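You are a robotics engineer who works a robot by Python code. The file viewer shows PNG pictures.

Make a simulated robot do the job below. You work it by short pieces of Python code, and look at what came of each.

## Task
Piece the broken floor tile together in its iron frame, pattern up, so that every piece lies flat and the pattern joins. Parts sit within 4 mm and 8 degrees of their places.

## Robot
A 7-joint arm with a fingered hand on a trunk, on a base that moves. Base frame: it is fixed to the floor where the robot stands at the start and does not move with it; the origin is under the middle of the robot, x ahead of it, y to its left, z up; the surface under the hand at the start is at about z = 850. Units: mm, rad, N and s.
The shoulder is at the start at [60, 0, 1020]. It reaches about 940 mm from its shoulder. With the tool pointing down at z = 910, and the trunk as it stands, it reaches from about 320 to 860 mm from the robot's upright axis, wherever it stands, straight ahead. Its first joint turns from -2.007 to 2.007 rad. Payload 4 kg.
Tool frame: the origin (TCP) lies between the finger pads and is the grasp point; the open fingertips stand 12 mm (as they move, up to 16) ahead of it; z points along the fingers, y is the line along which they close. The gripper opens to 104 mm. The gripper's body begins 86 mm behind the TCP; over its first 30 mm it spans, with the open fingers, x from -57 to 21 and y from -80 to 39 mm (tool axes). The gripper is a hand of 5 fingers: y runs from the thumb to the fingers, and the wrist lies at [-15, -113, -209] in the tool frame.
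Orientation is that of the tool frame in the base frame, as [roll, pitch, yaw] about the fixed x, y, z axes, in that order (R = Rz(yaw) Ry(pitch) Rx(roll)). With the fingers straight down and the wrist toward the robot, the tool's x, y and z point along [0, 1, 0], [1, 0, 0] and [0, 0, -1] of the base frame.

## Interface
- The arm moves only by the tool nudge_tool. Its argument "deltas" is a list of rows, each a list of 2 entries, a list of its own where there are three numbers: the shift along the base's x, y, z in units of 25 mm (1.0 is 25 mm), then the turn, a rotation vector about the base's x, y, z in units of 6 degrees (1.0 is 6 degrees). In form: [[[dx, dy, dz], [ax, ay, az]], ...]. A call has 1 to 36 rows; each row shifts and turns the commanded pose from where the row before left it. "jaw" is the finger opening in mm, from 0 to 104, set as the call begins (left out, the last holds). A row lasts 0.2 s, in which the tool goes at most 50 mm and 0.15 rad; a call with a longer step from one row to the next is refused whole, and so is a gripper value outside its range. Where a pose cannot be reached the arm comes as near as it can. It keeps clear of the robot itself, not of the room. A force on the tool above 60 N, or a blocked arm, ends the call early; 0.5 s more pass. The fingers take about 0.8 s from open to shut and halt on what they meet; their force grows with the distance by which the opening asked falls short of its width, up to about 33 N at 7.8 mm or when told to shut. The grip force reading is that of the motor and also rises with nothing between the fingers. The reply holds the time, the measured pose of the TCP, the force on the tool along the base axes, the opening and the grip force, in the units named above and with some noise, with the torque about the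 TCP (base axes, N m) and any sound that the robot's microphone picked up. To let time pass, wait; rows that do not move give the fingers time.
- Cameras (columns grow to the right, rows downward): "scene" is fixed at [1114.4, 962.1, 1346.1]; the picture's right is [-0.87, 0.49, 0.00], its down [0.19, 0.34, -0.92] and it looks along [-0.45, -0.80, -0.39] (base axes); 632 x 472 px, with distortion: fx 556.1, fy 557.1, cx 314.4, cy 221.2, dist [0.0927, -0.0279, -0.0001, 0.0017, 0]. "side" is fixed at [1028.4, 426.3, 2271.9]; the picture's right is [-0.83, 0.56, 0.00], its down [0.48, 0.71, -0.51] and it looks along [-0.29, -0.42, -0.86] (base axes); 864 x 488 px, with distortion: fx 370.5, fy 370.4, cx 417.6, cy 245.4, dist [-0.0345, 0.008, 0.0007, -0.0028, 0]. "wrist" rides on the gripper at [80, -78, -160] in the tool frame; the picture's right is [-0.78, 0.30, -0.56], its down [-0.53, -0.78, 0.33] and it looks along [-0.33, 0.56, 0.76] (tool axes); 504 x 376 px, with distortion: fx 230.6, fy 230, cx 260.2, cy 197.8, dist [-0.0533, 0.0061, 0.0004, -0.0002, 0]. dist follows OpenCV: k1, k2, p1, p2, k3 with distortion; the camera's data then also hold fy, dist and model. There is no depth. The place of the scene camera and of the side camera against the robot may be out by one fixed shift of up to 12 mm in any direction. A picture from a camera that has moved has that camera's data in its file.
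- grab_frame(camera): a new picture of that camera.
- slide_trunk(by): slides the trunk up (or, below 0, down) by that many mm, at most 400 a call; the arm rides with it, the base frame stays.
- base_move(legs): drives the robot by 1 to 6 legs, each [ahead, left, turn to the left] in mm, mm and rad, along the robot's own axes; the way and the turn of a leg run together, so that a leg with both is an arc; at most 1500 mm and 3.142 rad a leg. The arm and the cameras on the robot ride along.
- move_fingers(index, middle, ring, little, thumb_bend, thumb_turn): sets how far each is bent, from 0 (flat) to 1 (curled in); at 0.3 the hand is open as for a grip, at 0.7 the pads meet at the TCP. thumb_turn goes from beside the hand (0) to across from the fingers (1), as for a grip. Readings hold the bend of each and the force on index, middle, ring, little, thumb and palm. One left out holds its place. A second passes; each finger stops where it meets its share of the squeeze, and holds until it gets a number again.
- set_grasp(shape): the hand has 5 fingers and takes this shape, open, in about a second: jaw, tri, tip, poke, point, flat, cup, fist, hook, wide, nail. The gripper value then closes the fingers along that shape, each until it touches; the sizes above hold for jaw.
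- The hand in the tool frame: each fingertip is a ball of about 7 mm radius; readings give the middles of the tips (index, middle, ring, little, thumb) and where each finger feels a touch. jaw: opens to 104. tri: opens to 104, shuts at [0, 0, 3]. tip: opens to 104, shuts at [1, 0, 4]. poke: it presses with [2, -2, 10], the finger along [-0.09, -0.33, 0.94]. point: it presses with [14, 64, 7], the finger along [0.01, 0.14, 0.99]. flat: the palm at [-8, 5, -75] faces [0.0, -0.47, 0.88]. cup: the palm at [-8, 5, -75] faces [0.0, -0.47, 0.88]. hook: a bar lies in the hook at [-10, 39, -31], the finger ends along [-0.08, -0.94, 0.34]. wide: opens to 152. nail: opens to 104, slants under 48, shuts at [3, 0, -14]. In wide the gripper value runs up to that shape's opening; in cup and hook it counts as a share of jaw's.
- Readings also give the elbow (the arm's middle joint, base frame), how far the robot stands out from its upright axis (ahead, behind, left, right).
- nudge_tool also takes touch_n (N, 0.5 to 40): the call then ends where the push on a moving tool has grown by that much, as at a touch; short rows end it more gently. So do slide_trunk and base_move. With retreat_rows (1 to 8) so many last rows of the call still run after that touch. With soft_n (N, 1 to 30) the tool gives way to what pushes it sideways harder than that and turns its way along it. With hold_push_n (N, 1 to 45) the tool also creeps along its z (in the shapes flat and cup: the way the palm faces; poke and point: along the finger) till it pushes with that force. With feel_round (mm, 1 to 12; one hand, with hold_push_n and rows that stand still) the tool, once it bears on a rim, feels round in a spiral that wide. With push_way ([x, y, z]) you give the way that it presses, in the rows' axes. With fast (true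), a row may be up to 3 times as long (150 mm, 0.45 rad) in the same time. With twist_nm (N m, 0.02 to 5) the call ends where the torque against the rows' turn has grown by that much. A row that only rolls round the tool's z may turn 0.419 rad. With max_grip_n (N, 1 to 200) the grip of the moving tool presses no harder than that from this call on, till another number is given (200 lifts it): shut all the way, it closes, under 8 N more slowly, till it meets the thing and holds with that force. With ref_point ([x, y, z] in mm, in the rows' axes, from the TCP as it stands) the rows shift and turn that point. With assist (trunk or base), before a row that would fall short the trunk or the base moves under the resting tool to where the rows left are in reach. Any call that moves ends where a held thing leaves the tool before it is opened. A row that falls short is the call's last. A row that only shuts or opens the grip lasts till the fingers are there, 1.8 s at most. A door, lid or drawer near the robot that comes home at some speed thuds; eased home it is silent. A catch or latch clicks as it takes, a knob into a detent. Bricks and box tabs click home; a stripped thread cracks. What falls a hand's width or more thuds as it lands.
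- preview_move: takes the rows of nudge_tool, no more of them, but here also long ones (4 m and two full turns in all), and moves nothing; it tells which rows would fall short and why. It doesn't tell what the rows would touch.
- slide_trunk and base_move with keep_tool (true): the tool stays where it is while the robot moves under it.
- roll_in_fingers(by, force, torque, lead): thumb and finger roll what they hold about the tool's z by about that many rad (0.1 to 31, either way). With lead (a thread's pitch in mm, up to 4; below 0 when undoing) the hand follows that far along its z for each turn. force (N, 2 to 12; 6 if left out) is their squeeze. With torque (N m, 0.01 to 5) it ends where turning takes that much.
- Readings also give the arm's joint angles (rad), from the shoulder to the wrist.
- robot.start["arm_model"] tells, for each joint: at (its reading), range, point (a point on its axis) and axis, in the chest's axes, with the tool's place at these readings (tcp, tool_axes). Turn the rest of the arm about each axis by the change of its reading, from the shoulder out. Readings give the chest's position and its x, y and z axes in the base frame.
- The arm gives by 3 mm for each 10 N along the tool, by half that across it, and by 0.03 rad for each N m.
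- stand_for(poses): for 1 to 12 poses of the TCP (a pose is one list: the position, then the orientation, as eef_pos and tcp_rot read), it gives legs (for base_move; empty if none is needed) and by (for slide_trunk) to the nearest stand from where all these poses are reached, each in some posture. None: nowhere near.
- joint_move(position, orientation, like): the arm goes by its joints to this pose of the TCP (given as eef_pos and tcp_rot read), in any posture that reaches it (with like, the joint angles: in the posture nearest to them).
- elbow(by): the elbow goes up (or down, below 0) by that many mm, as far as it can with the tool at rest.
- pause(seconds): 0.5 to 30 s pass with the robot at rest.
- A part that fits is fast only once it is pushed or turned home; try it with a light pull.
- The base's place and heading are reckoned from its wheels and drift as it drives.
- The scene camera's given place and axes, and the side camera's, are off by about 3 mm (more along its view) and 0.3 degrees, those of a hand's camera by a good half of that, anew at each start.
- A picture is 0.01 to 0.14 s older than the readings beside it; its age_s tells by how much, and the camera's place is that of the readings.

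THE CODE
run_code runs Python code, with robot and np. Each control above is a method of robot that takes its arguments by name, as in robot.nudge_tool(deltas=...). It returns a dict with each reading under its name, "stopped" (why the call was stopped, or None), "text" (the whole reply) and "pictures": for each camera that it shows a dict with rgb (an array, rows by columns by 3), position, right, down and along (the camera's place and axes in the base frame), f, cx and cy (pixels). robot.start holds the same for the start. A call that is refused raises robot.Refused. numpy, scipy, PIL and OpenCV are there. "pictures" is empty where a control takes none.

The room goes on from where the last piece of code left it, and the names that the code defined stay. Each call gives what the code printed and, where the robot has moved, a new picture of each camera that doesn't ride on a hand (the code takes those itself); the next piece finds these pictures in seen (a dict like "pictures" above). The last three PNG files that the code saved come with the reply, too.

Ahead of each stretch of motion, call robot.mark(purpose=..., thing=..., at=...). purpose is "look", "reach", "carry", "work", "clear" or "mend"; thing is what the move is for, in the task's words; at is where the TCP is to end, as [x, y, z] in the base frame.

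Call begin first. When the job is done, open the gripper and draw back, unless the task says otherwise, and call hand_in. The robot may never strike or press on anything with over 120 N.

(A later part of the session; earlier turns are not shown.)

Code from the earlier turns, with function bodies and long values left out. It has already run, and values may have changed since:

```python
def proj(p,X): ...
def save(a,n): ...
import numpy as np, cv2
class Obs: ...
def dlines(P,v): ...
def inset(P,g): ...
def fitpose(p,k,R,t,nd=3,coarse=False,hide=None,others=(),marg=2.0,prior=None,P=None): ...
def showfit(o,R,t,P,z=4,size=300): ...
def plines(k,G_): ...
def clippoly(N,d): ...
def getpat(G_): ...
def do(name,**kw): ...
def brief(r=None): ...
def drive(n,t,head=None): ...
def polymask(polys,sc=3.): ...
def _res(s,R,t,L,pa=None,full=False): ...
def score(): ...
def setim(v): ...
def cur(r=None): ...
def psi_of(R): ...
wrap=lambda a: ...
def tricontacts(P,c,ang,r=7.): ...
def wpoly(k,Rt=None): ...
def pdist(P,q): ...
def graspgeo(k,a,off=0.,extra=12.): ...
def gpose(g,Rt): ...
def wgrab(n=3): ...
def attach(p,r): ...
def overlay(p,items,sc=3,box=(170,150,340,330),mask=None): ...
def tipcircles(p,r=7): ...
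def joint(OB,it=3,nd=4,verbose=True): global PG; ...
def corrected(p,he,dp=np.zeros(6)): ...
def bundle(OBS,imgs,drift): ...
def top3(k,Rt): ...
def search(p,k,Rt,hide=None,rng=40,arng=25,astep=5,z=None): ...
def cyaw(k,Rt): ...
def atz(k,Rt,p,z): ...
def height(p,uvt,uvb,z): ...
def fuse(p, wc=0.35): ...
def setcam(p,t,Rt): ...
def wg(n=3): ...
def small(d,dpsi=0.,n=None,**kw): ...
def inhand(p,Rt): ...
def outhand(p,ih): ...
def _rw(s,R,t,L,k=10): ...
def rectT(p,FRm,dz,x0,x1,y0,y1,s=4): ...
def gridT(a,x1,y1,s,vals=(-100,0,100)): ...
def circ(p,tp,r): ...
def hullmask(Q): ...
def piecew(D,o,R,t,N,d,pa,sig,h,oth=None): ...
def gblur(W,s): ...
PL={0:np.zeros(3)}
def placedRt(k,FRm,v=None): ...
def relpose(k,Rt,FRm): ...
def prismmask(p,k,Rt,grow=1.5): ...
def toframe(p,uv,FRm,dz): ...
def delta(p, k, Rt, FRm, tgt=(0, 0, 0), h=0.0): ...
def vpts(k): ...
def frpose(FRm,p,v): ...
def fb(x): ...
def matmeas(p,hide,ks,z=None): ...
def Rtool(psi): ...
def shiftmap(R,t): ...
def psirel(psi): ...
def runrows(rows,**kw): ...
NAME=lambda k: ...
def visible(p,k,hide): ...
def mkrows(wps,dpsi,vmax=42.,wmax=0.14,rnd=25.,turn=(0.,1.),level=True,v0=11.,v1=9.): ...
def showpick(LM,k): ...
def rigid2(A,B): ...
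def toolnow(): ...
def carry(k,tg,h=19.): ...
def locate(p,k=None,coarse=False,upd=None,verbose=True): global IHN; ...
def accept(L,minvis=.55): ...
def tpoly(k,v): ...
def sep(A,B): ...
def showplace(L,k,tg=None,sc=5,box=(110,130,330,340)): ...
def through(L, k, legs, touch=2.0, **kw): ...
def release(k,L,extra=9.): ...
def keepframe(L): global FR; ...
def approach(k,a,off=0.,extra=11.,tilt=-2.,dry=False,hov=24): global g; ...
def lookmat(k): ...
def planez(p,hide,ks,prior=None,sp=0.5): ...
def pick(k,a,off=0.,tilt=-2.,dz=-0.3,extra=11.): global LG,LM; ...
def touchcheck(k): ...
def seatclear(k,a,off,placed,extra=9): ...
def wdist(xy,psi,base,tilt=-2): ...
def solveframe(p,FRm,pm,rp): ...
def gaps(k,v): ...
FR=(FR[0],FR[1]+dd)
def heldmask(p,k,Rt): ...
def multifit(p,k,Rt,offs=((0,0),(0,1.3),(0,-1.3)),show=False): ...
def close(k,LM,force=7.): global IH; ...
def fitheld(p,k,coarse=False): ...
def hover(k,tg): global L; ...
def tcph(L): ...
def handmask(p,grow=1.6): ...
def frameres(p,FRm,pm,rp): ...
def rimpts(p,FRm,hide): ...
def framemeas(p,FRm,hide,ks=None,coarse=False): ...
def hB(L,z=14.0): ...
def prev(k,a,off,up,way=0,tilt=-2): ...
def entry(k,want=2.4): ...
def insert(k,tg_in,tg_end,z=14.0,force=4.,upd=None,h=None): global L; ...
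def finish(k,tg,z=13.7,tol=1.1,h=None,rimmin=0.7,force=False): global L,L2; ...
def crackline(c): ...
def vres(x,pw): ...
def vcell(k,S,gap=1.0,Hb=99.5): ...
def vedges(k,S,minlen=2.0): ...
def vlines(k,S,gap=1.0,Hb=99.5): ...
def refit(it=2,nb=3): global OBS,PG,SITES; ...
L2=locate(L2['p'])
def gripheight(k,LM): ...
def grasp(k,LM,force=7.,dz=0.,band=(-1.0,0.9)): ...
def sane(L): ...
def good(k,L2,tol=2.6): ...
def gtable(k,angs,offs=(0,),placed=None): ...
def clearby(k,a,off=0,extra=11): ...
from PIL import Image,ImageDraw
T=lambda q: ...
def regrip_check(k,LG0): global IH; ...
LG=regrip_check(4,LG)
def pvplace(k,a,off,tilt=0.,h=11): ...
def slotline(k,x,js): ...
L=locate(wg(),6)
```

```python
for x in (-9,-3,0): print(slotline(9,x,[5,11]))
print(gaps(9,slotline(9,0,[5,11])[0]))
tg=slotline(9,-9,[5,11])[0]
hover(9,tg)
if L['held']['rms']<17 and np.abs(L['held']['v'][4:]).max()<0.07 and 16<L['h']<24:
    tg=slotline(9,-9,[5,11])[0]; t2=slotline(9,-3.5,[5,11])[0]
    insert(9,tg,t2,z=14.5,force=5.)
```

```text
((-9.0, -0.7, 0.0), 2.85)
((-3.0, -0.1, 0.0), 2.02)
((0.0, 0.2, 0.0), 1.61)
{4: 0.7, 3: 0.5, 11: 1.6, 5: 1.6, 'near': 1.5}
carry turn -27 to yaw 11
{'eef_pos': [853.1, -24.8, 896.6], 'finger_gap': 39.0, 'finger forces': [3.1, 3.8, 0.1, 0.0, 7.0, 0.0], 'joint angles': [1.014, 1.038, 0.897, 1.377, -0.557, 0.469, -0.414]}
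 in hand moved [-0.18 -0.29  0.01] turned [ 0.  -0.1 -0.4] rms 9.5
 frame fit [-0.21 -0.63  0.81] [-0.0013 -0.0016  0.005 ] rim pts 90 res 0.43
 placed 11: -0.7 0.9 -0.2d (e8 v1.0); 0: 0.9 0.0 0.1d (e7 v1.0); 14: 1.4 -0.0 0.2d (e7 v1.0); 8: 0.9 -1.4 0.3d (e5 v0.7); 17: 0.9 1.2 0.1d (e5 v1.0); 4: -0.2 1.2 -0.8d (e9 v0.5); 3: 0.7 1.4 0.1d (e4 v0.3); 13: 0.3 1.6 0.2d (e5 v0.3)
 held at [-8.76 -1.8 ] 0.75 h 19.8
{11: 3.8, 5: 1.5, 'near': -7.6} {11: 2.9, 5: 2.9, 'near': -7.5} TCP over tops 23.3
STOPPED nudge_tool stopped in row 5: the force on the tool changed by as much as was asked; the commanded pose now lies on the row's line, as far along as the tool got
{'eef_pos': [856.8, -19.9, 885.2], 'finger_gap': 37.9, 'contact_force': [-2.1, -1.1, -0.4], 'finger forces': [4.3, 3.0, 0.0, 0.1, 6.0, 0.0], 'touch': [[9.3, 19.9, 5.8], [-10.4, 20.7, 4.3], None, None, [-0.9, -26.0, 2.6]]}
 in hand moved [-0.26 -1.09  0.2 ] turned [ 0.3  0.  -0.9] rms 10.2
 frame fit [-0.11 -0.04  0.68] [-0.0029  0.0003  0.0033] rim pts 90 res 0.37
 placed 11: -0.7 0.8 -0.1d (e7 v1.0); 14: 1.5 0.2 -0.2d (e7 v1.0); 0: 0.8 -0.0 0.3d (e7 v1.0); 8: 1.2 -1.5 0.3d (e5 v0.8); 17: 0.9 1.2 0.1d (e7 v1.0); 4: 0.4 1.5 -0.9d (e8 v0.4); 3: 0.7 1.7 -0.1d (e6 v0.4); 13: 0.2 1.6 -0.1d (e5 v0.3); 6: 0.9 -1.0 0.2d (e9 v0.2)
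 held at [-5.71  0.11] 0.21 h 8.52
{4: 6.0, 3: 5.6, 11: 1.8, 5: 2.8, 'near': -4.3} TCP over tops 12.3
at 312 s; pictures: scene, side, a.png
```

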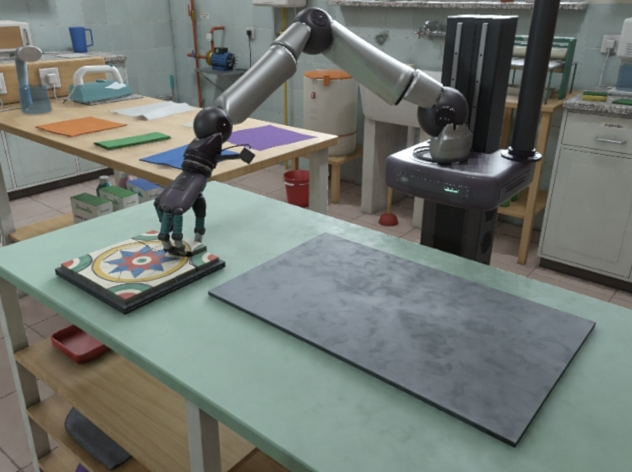

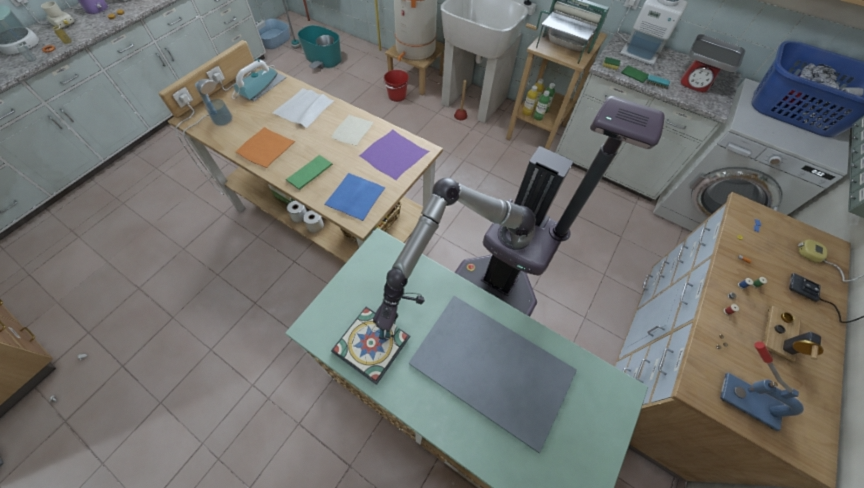

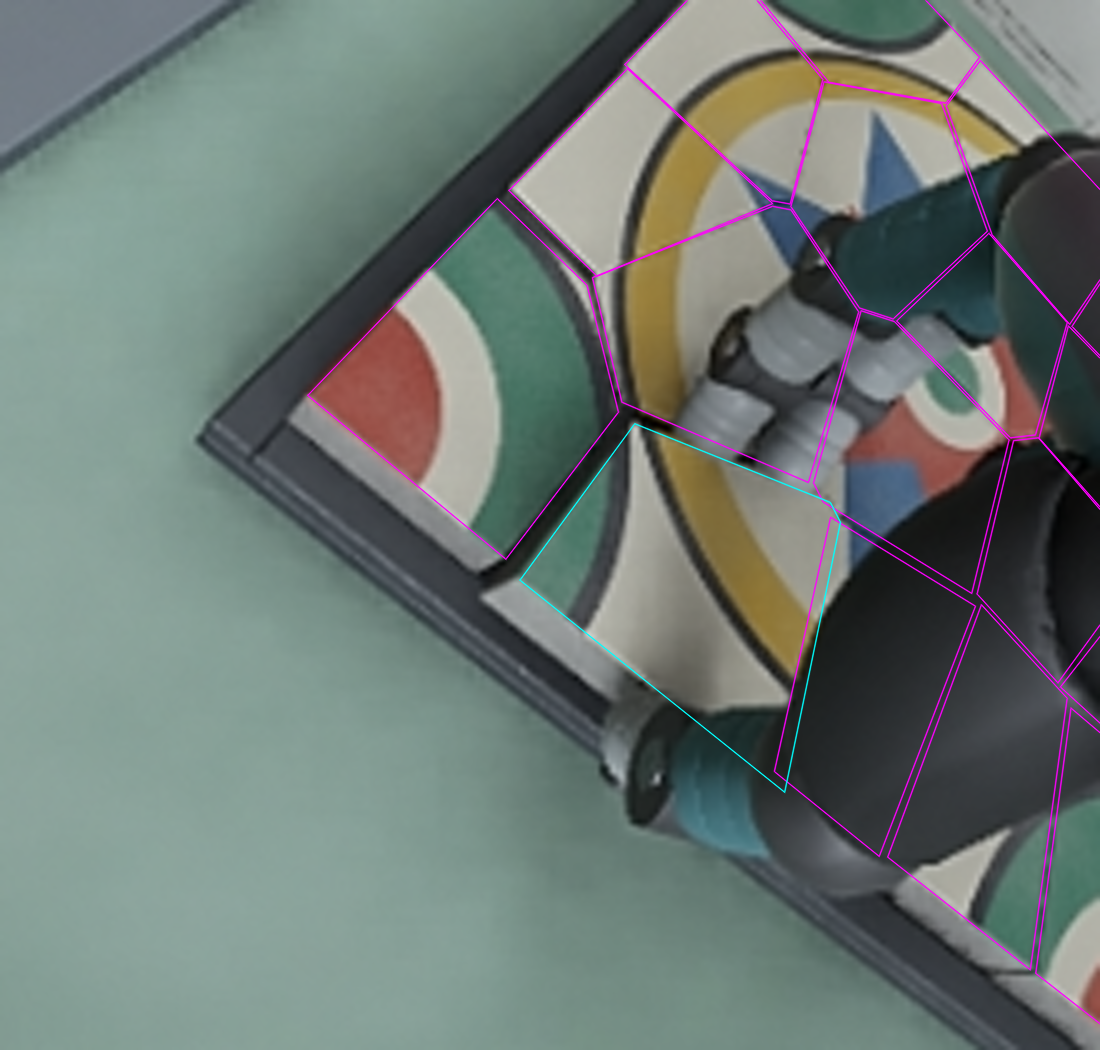

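```python
h_=hB(L,14.6)
r=through(L,9,[((-5.8,-0.3,0),h_,1),((0.1,0.2,0),h_,2)],touch=2.5)
L=locate(wg(),9); accept(L); keepframe(L); print(gaps(9,L['v']),'TCP over tops',round(tcph(L),1)); save(showplace(L,9),'a.png')
```

```text
{'eef_pos': [860.5, -18.8, 885.3], 'finger_gap': 37.9, 'contact_force': [-1.1, 1.1, -0.9], 'finger forces': [2.1, 3.1, 0.1, 0.1, 5.3, 0.1], 'touch': [[8.0, 18.6, 3.9], [-9.3, 21.4, 3.9], None, None, [-0.4, -25.2, 2.2]]}
 in hand moved [-0.   -0.96  0.24] turned [ 0.1 -0.3 -0.4] rms 8.9
 frame fit [-0.45 -0.43  0.01] [-0.0005  0.001   0.0022] rim pts 99 res 0.25
 placed 11: -0.7 0.8 -0.2d (e8 v1.0); 8: 1.3 -1.6 0.3d (e5 v0.8); 14: 1.5 0.3 -0.2d (e8 v1.0); 0: 0.7 0.0 0.3d (e7 v1.0); 17: 0.9 1.1 0.1d (e6 v1.0); 4: 0.5 1.4 -0.7d (e9 v0.4); 6: 0.9 -0.9 0.7d (e7 v0.3); 3: 0.8 1.6 0.1d (e4 v0.3); 13: 0.2 1.6 0.3d (e5 v0.3)
 held at [-0.38  0.86] -0.39 h 9.48
{4: 0.9, 3: 1.1, 11: 0.9, 5: 2.4, 'near': 0.9} TCP over tops 13.3
at 313 s; pictures: scene, side, a.png
```

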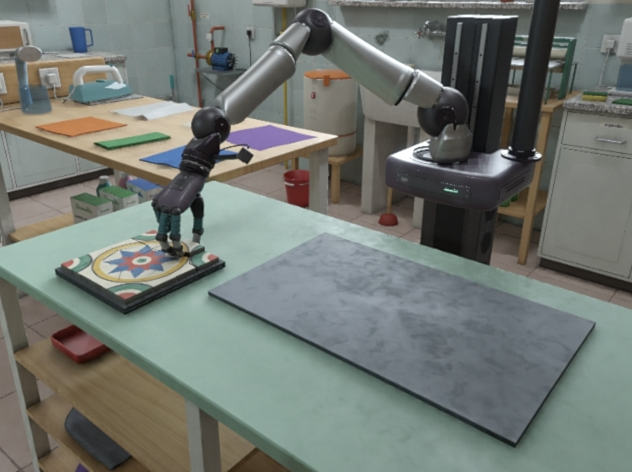

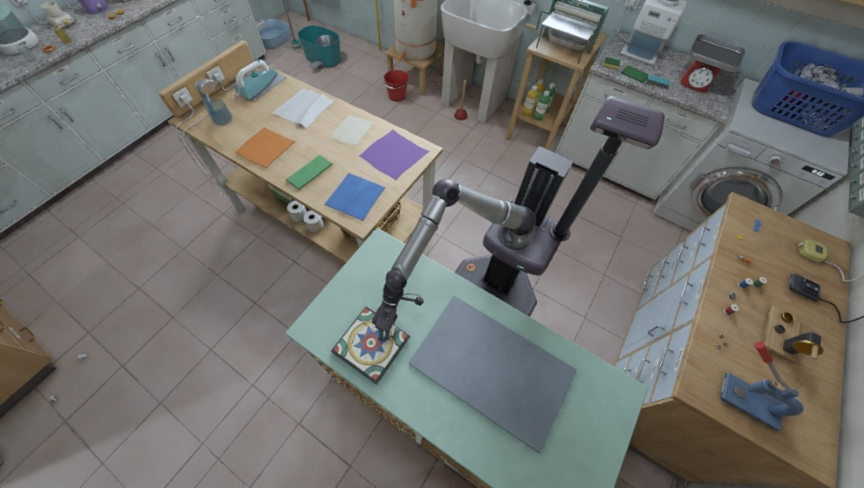

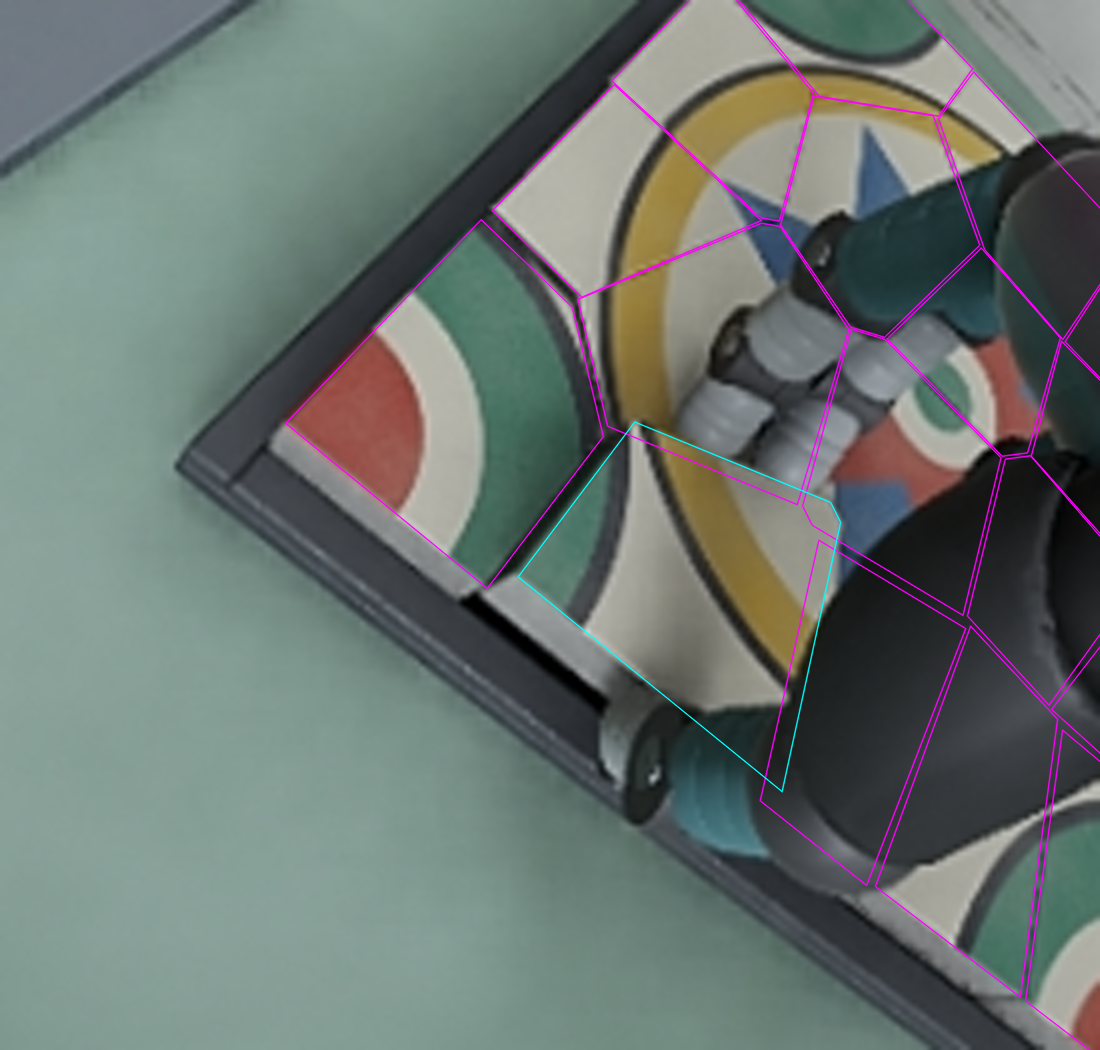

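```python
PL[4]=np.array([0.45,1.4,-0.013]); PL[3]=np.array([0.7,1.6,0.])
finish(9,np.array((0.45,0.4,0)),z=14.3,rimmin=1.0,tol=1.4)
```

```text
{'eef_pos': [861.6, -18.4, 887.5], 'finger_gap': 37.9, 'contact_force': [-0.1, 0.3, -0.8], 'finger forces': [2.1, 3.1, 0.1, 0.1, 5.1, 0.0], 'touch': [[7.9, 17.6, 4.2], [-8.9, 21.0, 4.4], None, None, [0.5, -25.3, 2.9]]}
 in hand moved [-0.   -0.96  0.24] turned [ 0.  -0.3 -0.4] rms 9.2
 frame fit [-0.51 -0.08  0.05] [0.0008 0.0021 0.0021] rim pts 105 res 0.17
 placed 11: -0.6 0.8 -0.2d (e7 v1.0); 8: 1.4 -1.6 0.3d (e5 v0.9); 0: 0.6 0.1 0.3d (e7 v1.0); 14: 1.5 0.3 -0.2d (e7 v1.0); 17: 0.9 1.1 0.1d (e6 v1.0); 4: 0.7 1.4 -0.5d (e9 v0.4); 6: 1.0 -1.0 0.6d (e9 v0.3); 3: 0.9 1.6 -0.2d (e6 v0.3); 13: 0.3 1.6 0.2d (e5 v0.2)
 held at [0.7 0.7] 0.09 h 10.85
{4: 0.7, 3: 0.6, 11: 1.0, 5: 1.9, 'near': 2.2} TCP over tops 14.6
 frame fit [-0.41  0.03 -0.02] [-0.0005  0.0021  0.0015] rim pts 96 res 0.19
 placed 11: -0.6 0.8 -0.3d (e8 v1.0); 8: 1.4 -1.6 0.4d (e5 v0.9); 14: 1.5 0.3 -0.2d (e6 v1.0); 0: 0.6 0.1 0.2d (e7 v1.0); 4: 0.5 1.3 -0.7d (e13 v0.6); 17: 0.9 1.1 0.1d (e6 v1.0); 3: 1.0 1.5 0.2d (e9 v0.5); 6: 1.0 -1.0 0.7d (e8 v0.3); 9: -0.4 -0.7 -0.7d (e8 v0.9)
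 release shift [-1.05 -1.44] -0.8 {4: 2.6, 3: 0.9, 11: 2.4, 5: 0.7, 'near': 0.8}
at 315 s; pictures: scene, side, a.png
```

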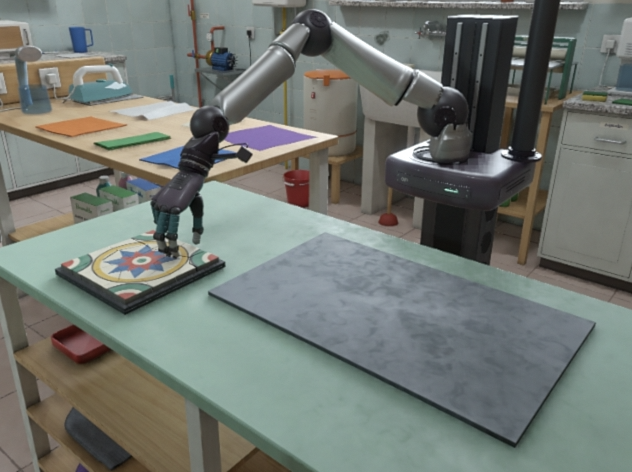

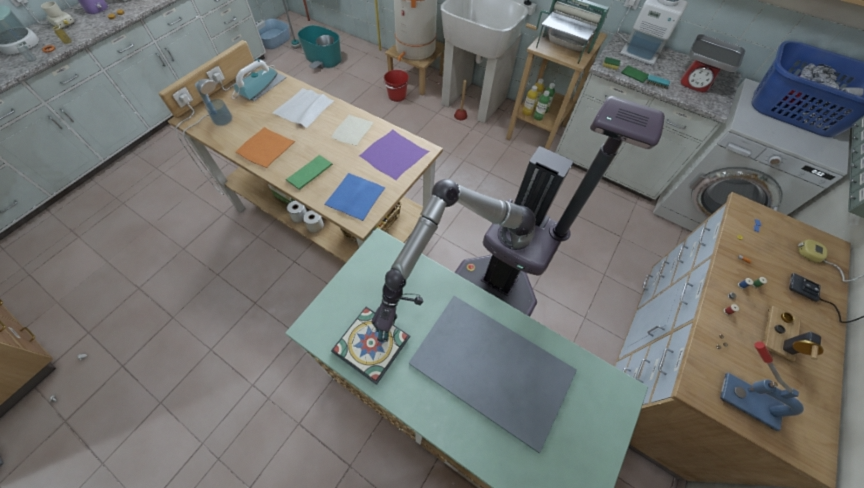

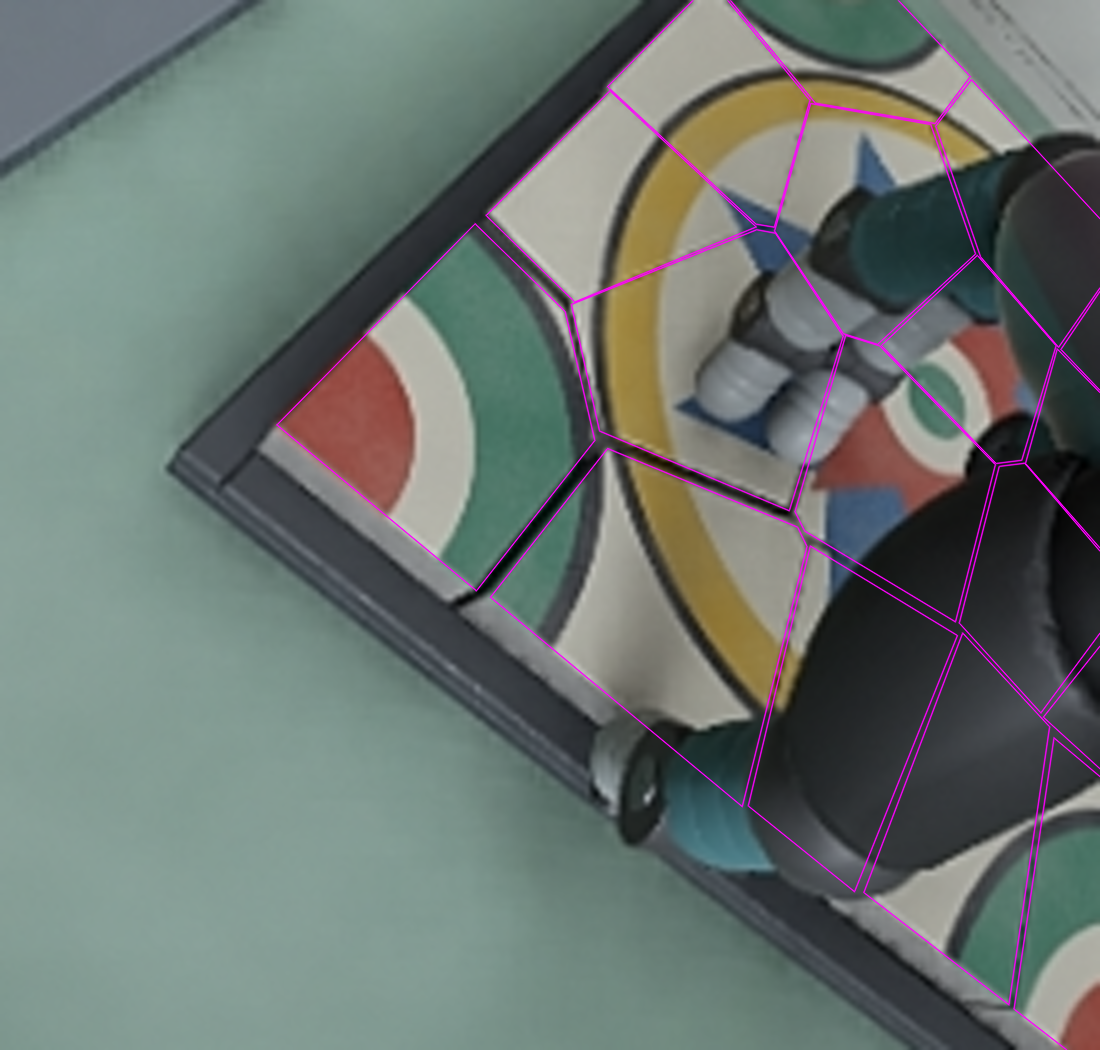

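```python
p=L2['p']; hd=handmask(p); Rf,tf=FR
G=np.array([[x,y,0] for x in np.linspace(-108,108,9) for y in np.linspace(-108,108,9)])@Rf.T+tf
res=[]
for dx in (-120,-90,-60,-30,0,30):
  for dy in (-60,-90,-120,-150,-180,-210):
    for dz in (70,100,130):
        d=Rf@np.array([dx,dy,dz]); uv=proj(p,G-d)
        ins=(uv[:,0]>8)&(uv[:,0]<496)&(uv[:,1]>8)&(uv[:,1]<368); ui=np.clip(uv.astype(int),0,[503,375])
        vis=ins&~hd[ui[:,1],ui[:,0]]
        res.append((int(vis.sum()),-round(float(np.linalg.norm(d))),dx,dy,dz,int(hullmask(uv).sum())))
res.sort(reverse=True); print(res[:14])
```

```text
[(81, -168, -30, -150, 70, 24822), (81, -176, -60, -150, 70, 20498), (81, -183, -30, -150, 100, 22245), (81, -188, -90, -150, 70, 17059), (81, -190, -60, -150, 100, 18601), (81, -198, 0, -150, 130, 23619), (81, -201, -30, -150, 130, 19962), (81, -201, -90, -150, 100, 15687), (81, -202, -60, -180, 70, 21481), (81, -204, -120, -150, 70, 14352), (81, -207, -60, -150, 130, 16906), (81, -208, -30, -180, 100, 23223), (81, -213, -90, -180, 70, 17749), (81, -214, -60, -180, 100, 19388)]
at 315 s; pictures: none, as the robot has not moved
```

```python
p0,R0=cur(); e=p0+Rf@np.array([-45,-165,115.])
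robot.mark(purpose='clear',thing='floor tile in its iron frame',at=e.tolist())
r=runrows(mkrows([p0+[0,0,60],e],0.,rnd=36,vmax=40,level=False)); brief()
pf=wg(5); LF=locate(pf)
save(overlay(pf,[],4,(90,90,330,330)),'b.png'); save(showplace(LF,9,sc=4,box=(90,90,330,330)),'a.png')
```

```text
{'time': 317.8, 'eef_pos': [879.0, -190.2, 1001.2], 'tcp_rot': [3.105, -0.001, 2.134], 'contact_force': [-0.5, 0.7, 0.5], 'finger_gap': 53.1, 'grasp_force': 0.0, 'finger forces': [0.0, 0.1, 0.0, 0.1, 0.0, 0.1], 'joint angles': [1.187, 1.084, 1.061, 0.962, -0.443, 0.935, -0.742], 'robot x, y, heading': [170.9, -61.9, 0.366], 'chest position': [167.6, -59.6, 1073.2]}
 frame fit [ 0.02  1.31 -0.3 ] [ 0.001  -0.0022 -0.0031] rim pts 116 res 0.49
 placed 9: -0.5 -0.9 -0.8d (e8 v1.0); 11: -0.6 0.9 -0.4d (e7 v1.0); 4: 0.8 1.4 -0.6d (e8 v1.0); 8: 0.8 -1.3 0.4d (e10 v1.0); 6: 0.7 -0.9 0.2d (e12 v1.0); 5: 0.4 -0.5 -0.2d (e11 v1.0); 3: 0.8 1.2 0.2d (e9 v1.0); 13: 0.1 1.5 0.2d (e6 v1.0); 0: 0.7 -0.1 -0.1d (e10 v1.0); 12: -0.2 0.7 -0.2d (e6 v1.0); 18: 1.6 1.3 0.8d (e8 v1.0); 14: 1.7 0.4 -0.3d (e8 v1.0); 17: 1.1 1.2 0.1d (e15 v1.0); 2: 1.7 0.3 -1.9d (e12 v1.0); 15: 0.6 1.8 0.0d (e6 v1.0); 1: 1.4 -0.1 -0.1d (e11 v1.0); 10: 1.0 2.0 0.8d (e10 v1.0); 16: 0.5 0.9 0.4d (e9 v1.0); 7: 0.9 0.4 -0.4d (e9 v1.0)
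at 318 s; pictures: scene, side, b.png, a.png
```

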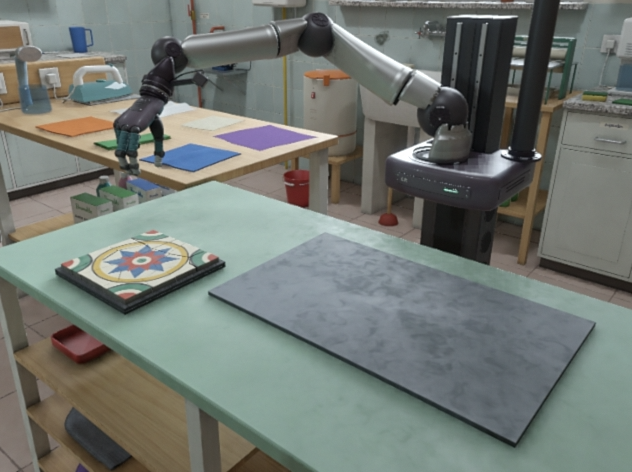

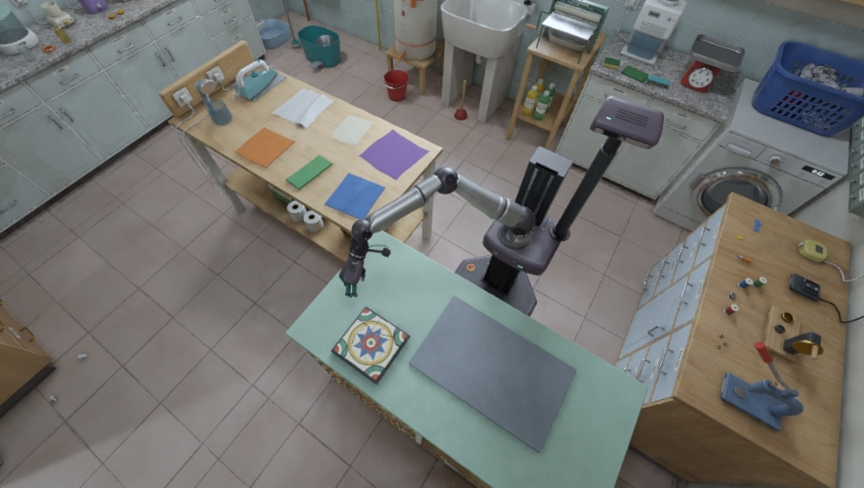

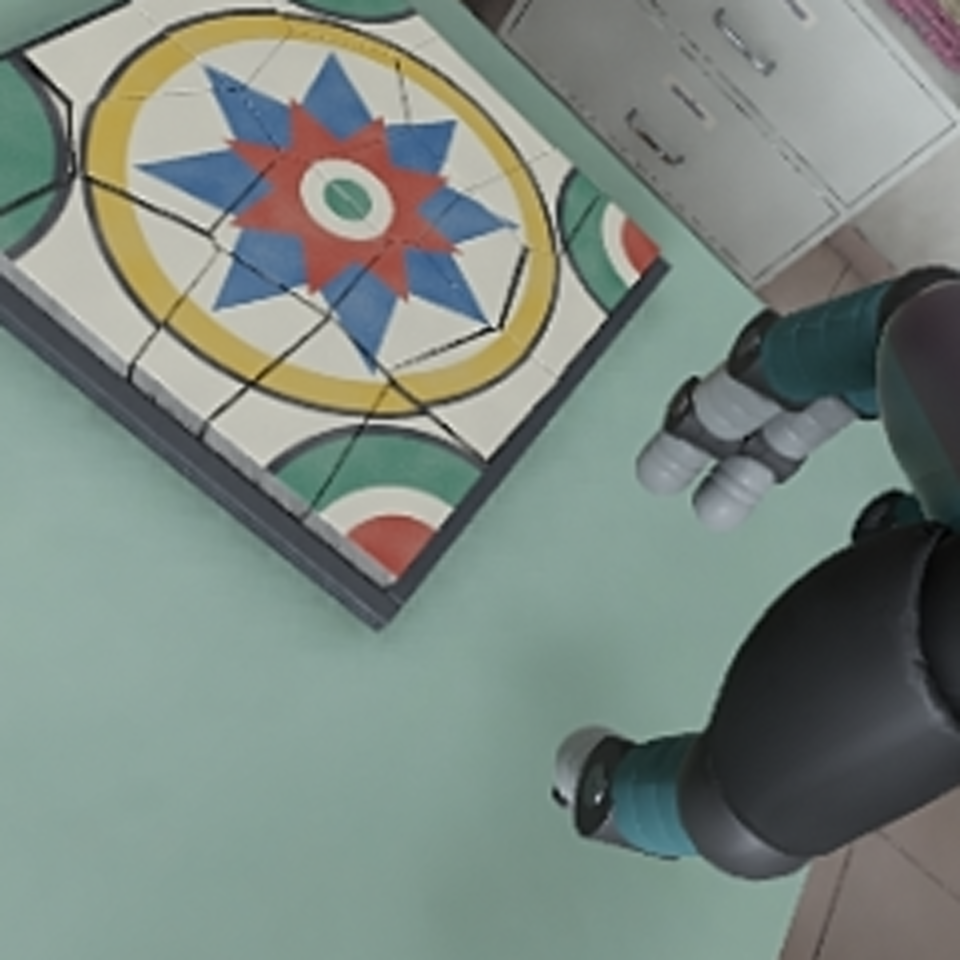

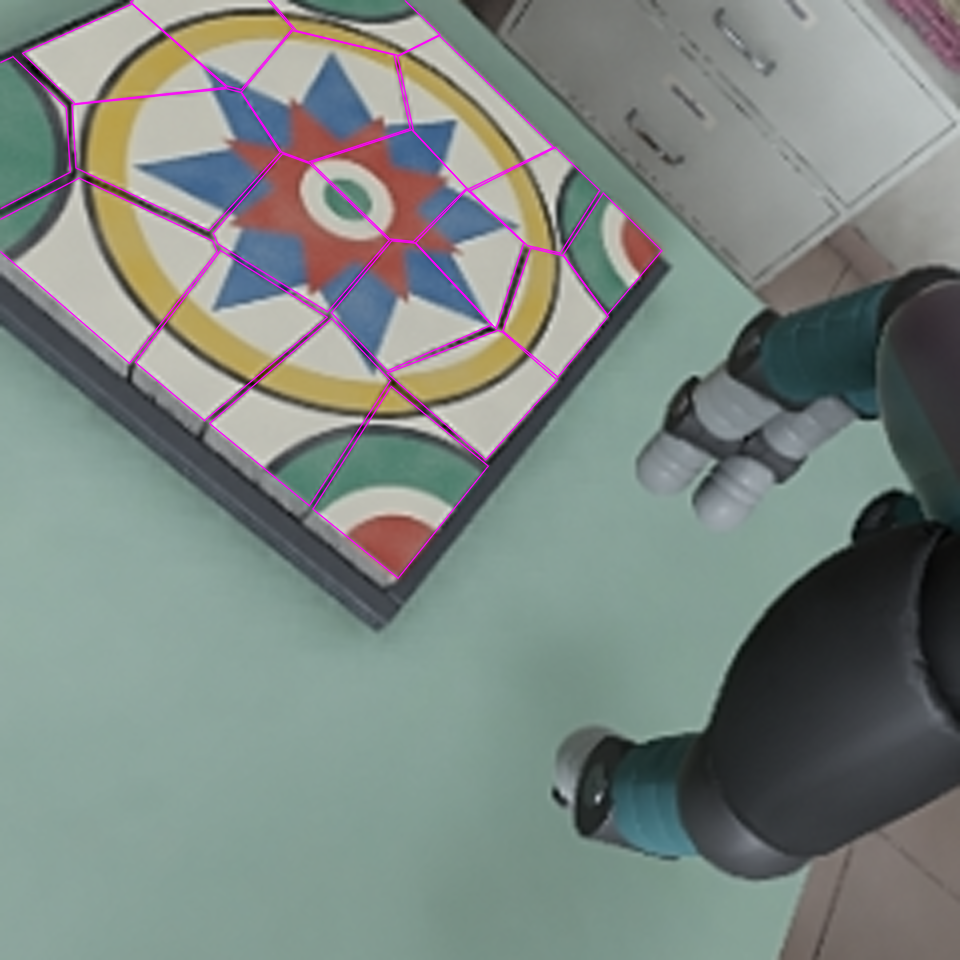

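```python
import cv2
ims=[robot.grab_frame(camera='scene')['pictures']['scene']['rgb'].astype(float) for _ in range(8)]
im=np.mean(ims,0)[220:322,45:235]; Image.fromarray(cv2.resize(np.clip(im*1.25,0,255).astype(np.uint8),None,fx=6,fy=6,interpolation=cv2.INTER_CUBIC)).save('c.png')
save(overlay(pf,[],4,(20,30,280,260)),'b.png')
# top-down view in the frame's axes
xs=np.linspace(115,-115,920); X,Y=np.meshgrid(xs,xs,indexing='ij'); Q=np.c_[X.ravel(),Y.ravel(),0*X.ravel()]@LF['FR'][0].T+LF['FR'][1]
uv=proj(pf,Q).reshape(920,920,2).astype(np.float32)
Image.fromarray(cv2.remap(np.clip(pf['rgb'],0,255).astype(np.uint8),uv[...,0],uv[...,1],cv2.INTER_CUBIC)).save('a.png')
print(max((round(float(np.hypot(*v[:2])),2),j) for j,v in LF['rel'].items()),max((round(abs(float(np.degrees(v[2]))),1),j) for j,v in LF['rel'].items()),len(LF['rel']))
```

```text
(2.25, 10) (1.9, 2) 19
at 318 s; pictures: c.png, b.png, a.png
```

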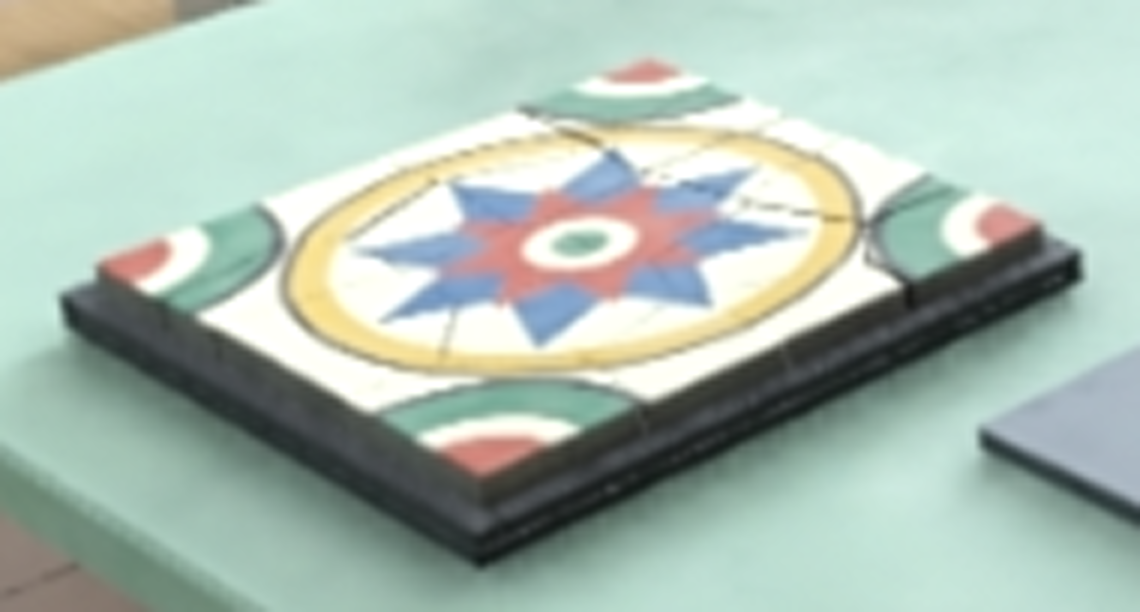

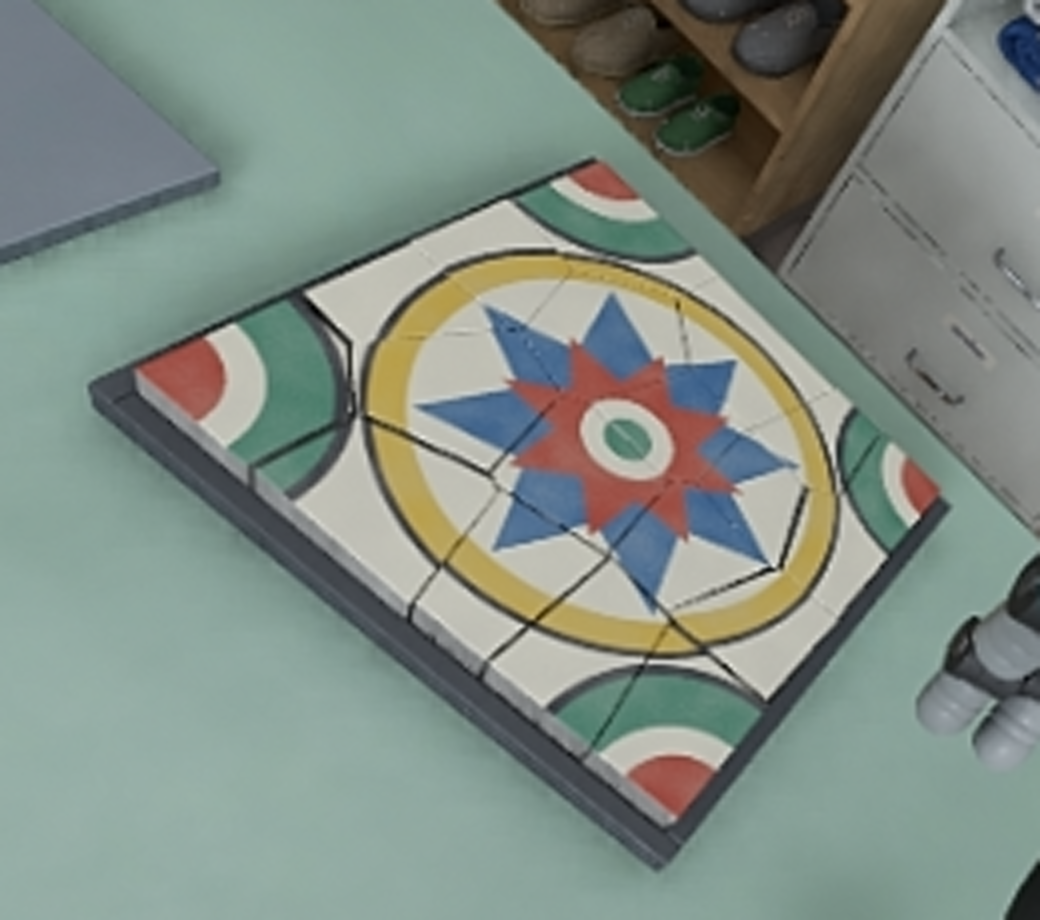

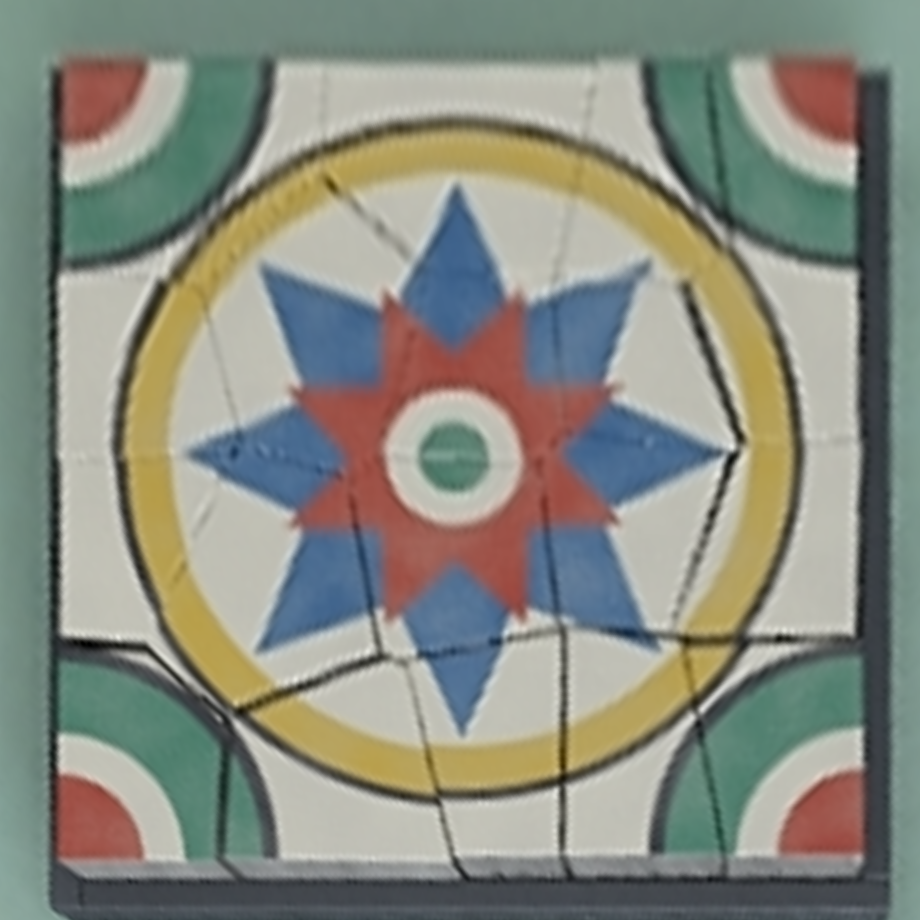

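Request:
hand_in()

```text
Handed in.
```

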